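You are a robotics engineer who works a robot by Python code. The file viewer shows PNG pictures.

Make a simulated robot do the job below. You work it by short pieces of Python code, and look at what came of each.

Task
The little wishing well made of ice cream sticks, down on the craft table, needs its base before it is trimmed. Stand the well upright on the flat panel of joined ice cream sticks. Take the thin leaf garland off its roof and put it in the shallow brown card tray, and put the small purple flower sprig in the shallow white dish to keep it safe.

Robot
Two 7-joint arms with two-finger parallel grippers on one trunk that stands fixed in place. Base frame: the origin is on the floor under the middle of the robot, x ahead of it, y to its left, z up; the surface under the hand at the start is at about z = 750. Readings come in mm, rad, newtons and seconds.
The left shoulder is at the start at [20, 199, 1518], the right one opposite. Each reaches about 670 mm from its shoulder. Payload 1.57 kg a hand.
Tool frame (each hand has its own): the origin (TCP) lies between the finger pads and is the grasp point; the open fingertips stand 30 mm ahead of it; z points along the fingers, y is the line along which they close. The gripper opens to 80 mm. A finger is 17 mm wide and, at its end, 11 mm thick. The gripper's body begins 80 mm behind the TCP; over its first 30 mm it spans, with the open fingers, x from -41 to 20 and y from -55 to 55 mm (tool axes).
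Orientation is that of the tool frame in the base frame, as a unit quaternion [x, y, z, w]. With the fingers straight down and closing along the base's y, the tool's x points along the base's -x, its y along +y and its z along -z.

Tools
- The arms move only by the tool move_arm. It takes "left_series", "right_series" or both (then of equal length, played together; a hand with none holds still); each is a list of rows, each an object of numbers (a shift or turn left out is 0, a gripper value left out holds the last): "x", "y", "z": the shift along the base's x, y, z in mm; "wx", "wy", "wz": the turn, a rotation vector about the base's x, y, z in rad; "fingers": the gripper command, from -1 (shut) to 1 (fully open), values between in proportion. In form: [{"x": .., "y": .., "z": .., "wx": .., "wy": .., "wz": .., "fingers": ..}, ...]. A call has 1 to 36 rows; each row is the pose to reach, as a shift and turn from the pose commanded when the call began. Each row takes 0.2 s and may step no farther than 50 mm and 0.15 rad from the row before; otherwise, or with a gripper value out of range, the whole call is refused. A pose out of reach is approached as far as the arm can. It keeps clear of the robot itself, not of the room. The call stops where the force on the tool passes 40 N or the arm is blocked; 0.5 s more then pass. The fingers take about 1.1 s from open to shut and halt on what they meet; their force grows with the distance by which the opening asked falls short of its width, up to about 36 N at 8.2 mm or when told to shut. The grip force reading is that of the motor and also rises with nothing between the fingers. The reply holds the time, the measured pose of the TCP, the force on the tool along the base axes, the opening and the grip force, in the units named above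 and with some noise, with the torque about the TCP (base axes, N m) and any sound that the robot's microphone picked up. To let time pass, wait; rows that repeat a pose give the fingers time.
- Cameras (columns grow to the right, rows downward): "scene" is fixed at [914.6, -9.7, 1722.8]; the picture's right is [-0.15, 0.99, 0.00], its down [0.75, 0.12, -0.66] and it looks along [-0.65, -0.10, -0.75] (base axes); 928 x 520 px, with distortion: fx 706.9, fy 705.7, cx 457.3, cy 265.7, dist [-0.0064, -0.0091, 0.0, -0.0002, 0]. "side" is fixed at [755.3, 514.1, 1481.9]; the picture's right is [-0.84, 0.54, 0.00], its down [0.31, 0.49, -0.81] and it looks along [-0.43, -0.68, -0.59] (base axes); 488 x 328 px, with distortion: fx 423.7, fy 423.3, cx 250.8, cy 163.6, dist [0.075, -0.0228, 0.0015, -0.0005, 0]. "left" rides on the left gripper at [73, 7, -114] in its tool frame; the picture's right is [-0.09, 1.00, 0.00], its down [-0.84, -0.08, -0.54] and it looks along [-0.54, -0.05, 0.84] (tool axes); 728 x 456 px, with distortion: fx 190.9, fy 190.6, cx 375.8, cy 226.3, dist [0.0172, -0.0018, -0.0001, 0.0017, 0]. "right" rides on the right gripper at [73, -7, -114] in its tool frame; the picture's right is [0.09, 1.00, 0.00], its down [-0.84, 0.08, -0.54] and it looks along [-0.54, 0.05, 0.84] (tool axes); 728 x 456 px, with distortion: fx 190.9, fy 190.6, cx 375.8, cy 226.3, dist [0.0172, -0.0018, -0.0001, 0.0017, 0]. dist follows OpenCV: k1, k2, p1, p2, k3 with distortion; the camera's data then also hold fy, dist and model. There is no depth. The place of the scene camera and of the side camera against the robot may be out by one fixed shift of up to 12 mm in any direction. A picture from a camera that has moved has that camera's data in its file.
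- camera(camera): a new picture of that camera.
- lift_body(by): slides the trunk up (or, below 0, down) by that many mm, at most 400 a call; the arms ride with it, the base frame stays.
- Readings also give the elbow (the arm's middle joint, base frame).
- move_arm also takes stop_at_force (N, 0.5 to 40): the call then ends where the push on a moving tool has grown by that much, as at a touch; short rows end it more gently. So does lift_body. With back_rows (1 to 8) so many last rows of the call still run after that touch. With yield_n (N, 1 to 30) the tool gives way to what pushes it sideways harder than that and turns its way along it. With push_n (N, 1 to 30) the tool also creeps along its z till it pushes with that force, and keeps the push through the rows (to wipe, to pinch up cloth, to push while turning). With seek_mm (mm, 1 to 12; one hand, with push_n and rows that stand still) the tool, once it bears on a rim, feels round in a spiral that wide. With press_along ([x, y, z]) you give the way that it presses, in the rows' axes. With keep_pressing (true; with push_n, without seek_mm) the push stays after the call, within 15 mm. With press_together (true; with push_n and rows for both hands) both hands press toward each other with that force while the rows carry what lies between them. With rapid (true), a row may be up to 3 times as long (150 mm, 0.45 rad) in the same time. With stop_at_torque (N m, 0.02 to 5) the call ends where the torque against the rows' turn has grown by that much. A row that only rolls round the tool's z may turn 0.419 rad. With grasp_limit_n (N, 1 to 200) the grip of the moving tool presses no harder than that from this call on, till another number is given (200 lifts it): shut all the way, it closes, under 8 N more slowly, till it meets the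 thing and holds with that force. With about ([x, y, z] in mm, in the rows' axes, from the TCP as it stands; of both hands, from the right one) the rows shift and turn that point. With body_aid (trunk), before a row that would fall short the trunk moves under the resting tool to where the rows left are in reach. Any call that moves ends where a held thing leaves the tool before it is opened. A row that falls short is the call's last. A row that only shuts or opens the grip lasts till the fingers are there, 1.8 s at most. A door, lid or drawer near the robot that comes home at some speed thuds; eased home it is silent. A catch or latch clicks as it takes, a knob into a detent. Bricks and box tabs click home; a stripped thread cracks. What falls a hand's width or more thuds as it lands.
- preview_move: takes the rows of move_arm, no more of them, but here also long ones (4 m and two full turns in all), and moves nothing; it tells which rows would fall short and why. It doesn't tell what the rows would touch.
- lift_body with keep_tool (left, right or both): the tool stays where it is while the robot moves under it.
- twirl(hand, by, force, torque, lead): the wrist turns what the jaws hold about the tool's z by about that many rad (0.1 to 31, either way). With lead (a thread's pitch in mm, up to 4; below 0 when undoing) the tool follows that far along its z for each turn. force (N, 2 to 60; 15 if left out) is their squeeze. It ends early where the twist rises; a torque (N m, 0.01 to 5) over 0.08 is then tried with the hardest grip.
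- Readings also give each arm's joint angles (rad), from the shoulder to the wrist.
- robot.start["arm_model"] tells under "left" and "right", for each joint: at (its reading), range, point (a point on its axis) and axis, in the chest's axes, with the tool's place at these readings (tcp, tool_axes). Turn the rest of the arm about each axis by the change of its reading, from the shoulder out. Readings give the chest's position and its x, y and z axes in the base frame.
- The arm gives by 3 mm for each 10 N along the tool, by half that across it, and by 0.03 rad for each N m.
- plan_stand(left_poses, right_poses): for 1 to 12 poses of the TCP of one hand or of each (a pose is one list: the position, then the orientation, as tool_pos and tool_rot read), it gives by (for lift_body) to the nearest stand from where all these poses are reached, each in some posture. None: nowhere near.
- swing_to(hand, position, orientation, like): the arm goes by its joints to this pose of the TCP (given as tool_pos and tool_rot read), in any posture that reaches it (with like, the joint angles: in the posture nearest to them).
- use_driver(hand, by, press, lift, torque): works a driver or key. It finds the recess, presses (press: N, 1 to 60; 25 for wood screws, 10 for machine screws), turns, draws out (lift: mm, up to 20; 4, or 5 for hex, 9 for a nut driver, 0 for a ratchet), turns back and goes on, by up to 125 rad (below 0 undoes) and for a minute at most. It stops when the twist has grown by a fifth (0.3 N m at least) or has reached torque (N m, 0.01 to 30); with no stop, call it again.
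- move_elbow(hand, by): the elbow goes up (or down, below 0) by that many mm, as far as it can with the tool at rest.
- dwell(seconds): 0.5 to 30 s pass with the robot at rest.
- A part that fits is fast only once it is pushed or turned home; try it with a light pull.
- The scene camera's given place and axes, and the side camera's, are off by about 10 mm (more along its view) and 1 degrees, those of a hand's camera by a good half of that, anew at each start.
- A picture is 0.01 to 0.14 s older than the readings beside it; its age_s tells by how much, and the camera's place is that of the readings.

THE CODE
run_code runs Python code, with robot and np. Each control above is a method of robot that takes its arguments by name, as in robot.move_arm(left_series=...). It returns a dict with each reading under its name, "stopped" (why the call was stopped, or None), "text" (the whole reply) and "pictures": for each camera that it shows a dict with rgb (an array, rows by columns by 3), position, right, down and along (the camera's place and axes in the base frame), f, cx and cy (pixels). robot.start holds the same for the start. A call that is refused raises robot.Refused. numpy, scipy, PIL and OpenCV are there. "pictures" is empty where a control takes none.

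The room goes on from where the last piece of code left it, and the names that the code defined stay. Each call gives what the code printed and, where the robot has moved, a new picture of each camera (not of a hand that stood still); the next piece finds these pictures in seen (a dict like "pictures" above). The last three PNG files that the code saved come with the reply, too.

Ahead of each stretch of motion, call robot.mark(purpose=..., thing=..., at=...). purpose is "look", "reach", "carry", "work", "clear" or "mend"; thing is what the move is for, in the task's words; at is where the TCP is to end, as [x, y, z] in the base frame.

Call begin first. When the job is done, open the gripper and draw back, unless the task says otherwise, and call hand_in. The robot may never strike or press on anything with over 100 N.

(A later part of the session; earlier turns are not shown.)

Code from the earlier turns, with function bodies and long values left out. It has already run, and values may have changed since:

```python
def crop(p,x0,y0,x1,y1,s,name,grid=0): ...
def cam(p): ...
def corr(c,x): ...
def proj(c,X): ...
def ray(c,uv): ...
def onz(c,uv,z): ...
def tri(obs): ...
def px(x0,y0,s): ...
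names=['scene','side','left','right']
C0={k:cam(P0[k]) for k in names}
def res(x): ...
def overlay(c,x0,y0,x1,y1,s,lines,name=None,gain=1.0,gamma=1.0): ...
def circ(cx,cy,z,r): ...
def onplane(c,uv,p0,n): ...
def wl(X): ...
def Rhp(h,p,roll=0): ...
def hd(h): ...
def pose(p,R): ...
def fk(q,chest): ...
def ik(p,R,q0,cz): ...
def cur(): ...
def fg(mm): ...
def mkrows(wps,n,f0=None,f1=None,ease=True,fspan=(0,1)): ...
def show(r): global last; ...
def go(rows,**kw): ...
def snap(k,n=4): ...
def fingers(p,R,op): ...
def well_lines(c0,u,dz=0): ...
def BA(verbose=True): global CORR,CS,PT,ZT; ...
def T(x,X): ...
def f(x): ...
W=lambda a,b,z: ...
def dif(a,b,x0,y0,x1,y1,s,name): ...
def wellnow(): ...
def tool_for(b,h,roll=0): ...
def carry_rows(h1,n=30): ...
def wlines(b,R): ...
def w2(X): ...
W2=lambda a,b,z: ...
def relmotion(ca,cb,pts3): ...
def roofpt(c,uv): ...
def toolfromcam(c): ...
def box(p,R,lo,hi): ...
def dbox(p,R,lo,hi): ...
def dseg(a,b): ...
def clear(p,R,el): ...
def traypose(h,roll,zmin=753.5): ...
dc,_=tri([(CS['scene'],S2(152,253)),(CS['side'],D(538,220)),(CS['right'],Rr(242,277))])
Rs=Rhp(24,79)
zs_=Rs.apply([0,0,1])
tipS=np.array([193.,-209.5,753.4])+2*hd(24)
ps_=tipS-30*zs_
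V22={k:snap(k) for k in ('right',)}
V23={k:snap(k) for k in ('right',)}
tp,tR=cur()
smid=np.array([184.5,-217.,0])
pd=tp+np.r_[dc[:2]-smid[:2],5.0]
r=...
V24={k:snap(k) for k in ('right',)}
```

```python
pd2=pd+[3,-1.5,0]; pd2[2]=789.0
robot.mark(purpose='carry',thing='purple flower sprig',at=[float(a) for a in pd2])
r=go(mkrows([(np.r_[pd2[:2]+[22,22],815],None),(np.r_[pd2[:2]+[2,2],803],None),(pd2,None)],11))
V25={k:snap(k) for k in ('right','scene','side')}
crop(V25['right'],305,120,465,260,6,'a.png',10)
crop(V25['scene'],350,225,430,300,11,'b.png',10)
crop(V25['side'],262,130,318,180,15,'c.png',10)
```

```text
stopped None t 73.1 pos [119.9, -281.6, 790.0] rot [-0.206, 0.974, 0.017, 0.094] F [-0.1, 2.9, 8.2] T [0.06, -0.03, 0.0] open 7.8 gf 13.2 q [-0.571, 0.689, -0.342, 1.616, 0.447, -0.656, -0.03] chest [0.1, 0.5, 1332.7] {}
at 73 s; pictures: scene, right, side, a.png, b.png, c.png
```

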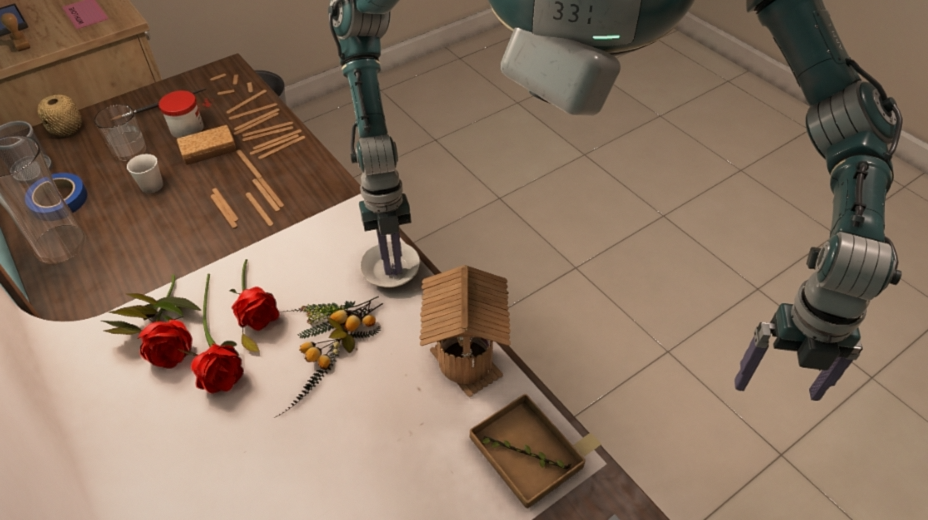

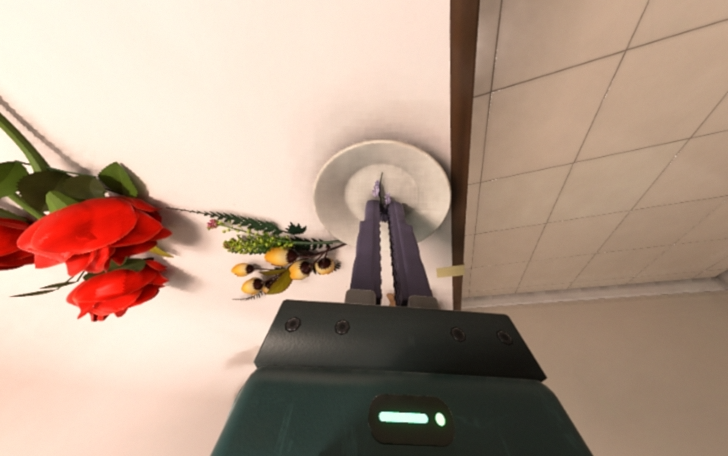

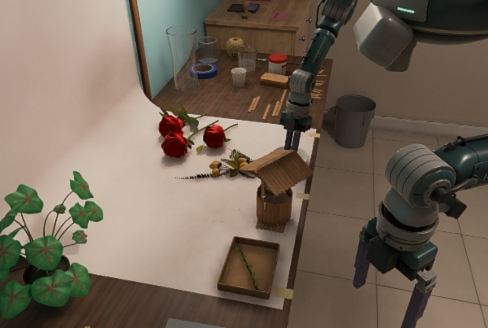

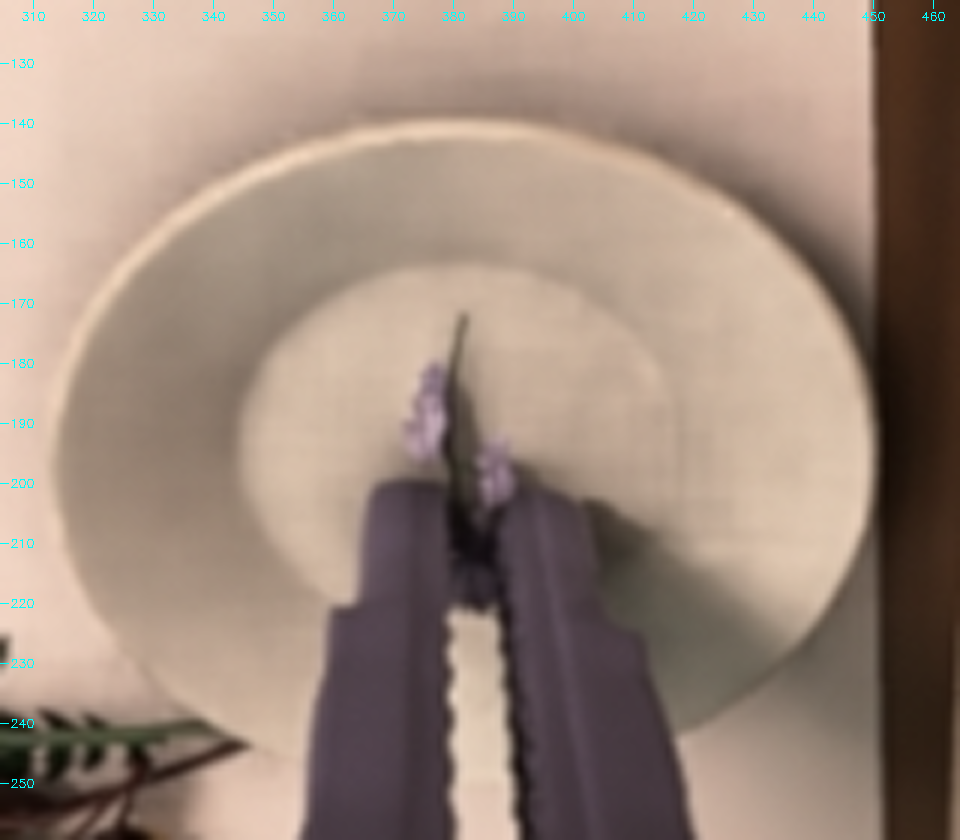

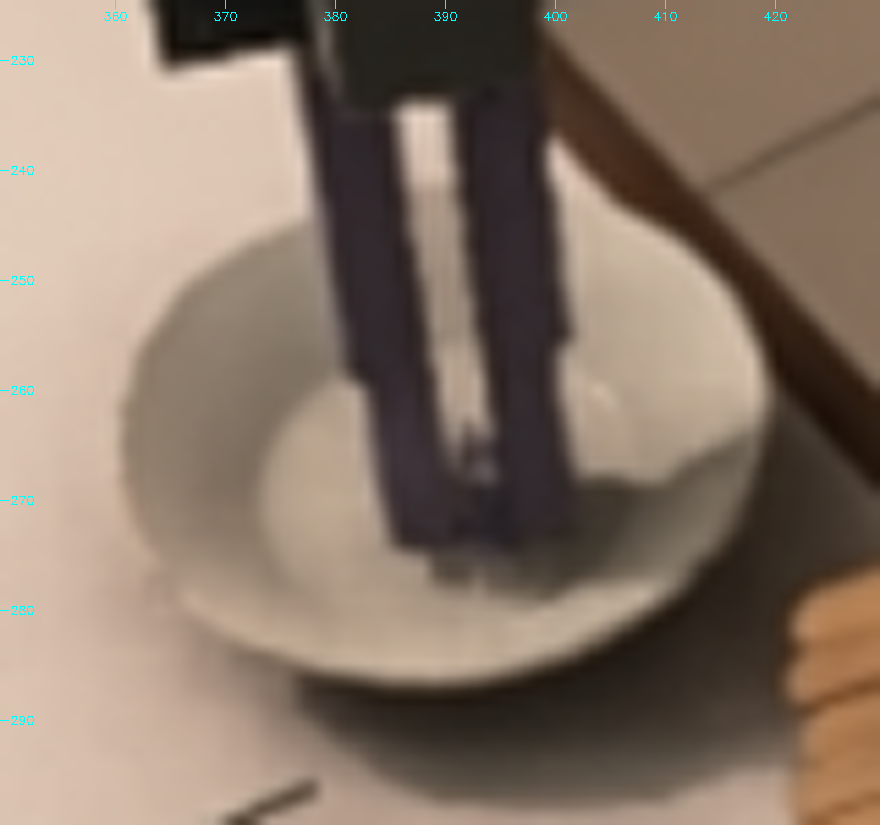

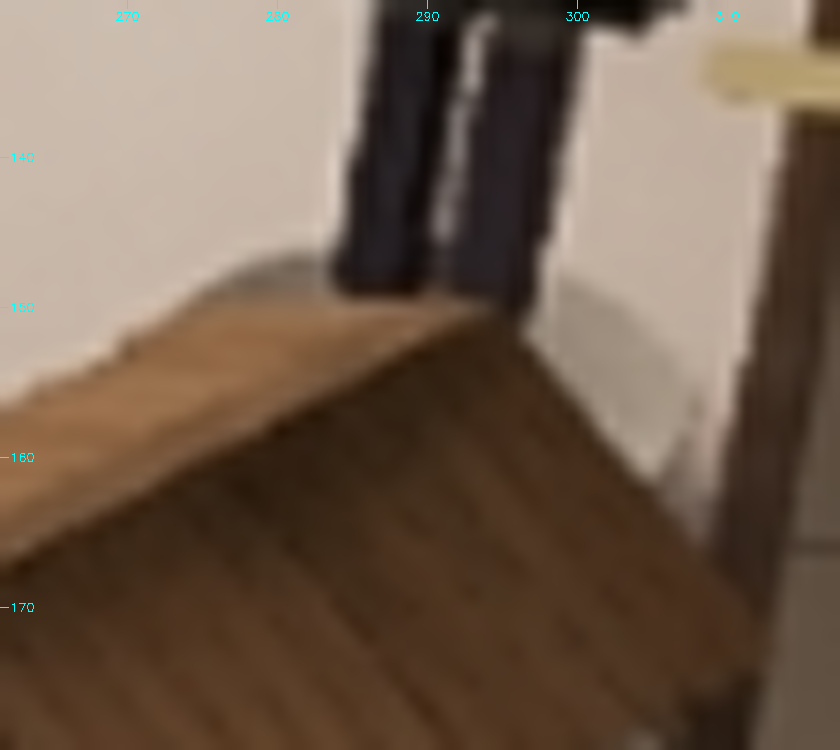

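```python
tp,tR=cur()
robot.mark(purpose='clear',thing='purple flower sprig',at=[float(a) for a in tp+[0,0,110]])
r=go([dict(z=2.8,y=0.3),dict(z=2.8,y=0.3,fingers=fg(28))]+[dict(z=z,y=0.3,fingers=fg(o)) for z,o in ((7,28),(20,28),(42,28),(68,50),(90,80),(105,80),(110,80))],grasp_limit_n=200)
V26={k:snap(k) for k in names}
crop(V26['right'],280,90,480,260,5,'a.png',10)
crop(V26['scene'],340,220,620,520,3,'b.png',20)
dif(V26['scene'],C0['scene'],0,0,700,520,1.5,'c.png')
```

```text
stopped None t 75.6 pos [118.8, -281.4, 898.1] rot [-0.208, 0.973, 0.017, 0.095] F [0.0, 0.4, 1.0] T [-0.02, -0.01, 0.0] open 80.1 gf 0.0 q [-0.932, 0.904, -0.037, 2.199, 0.468, -0.918, 0.171] chest [0.1, 0.6, 1332.8] {}
at 76 s; pictures: scene, right, side, a.png, b.png, c.png
```

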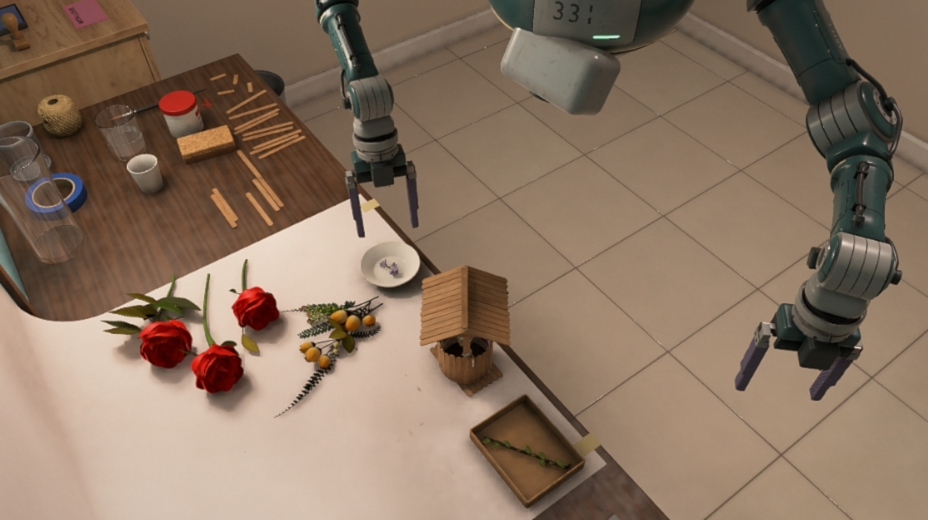

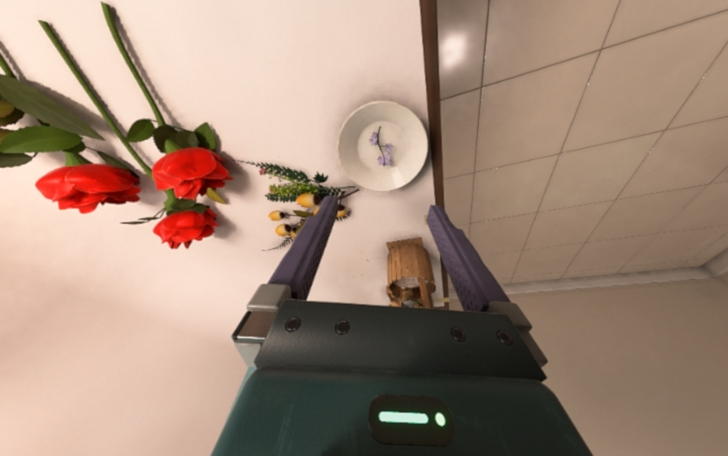

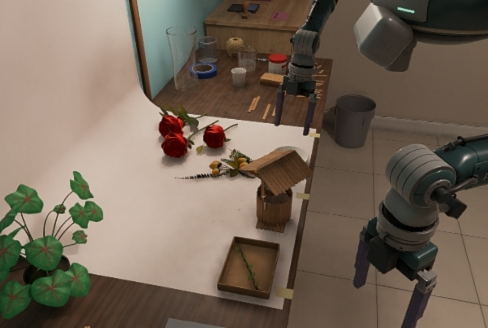

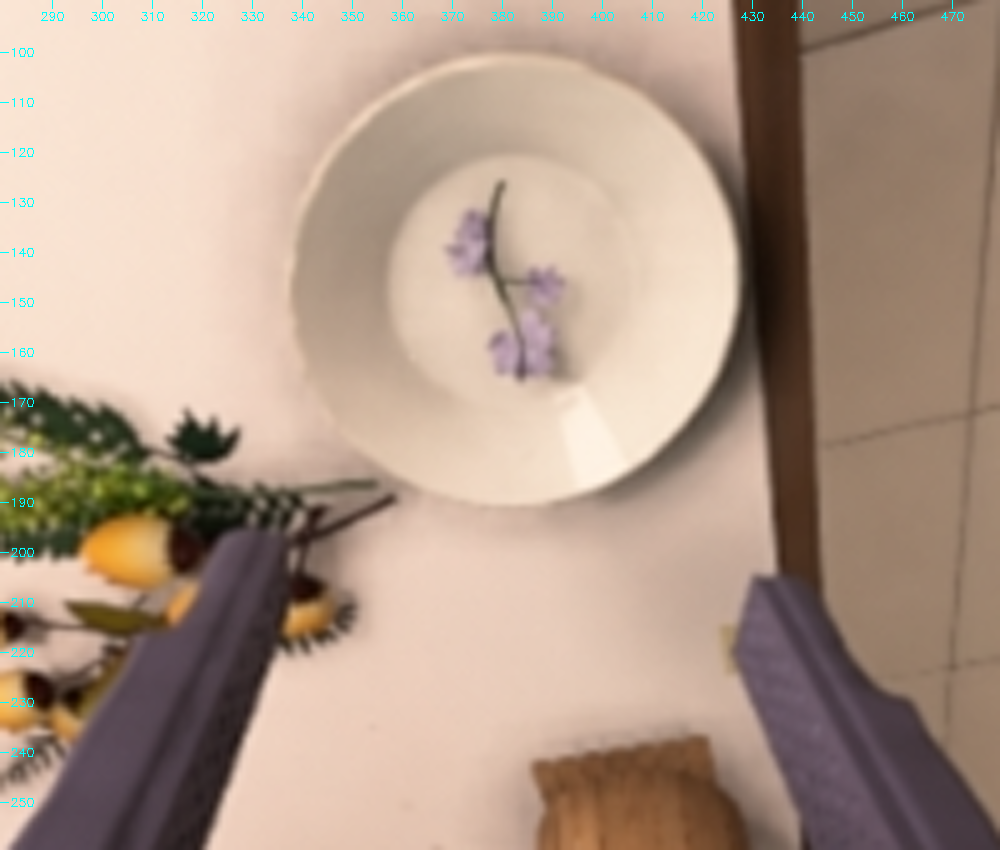

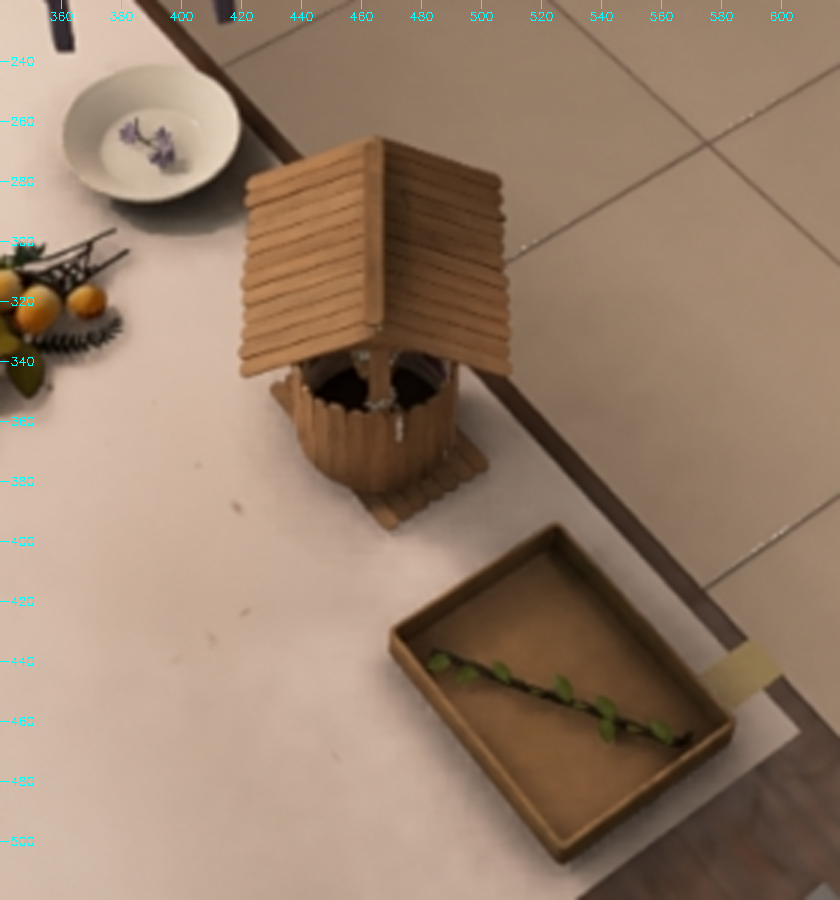

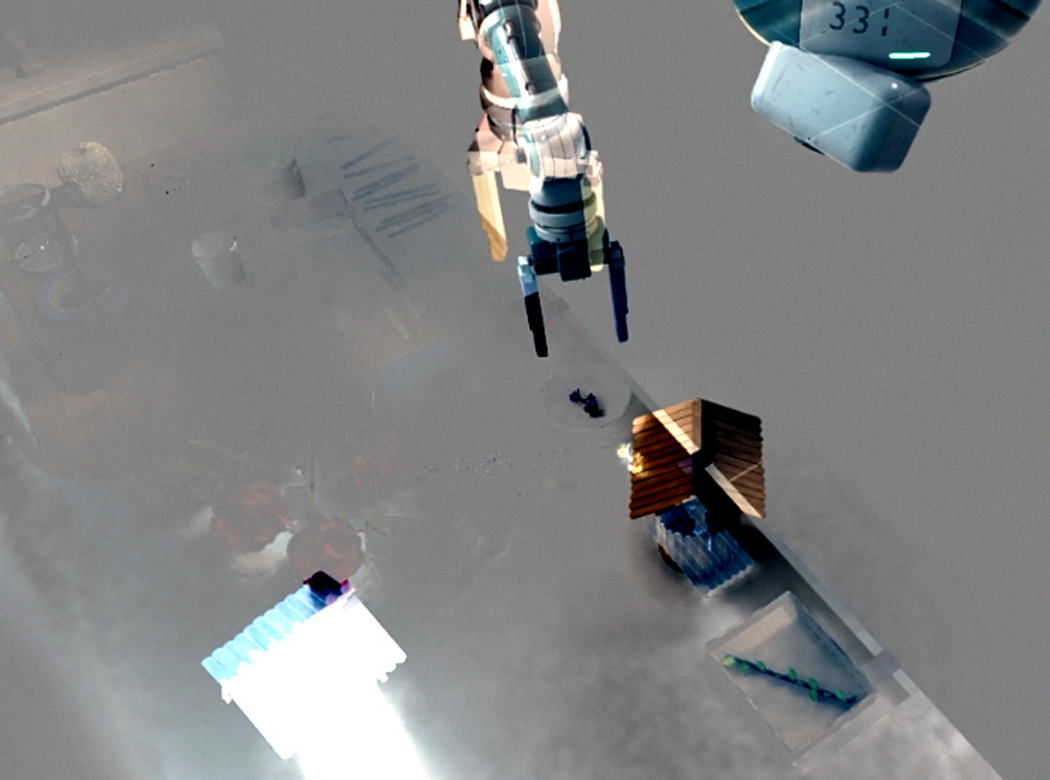

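Request:
hand_in()

```text
Handed in.
```

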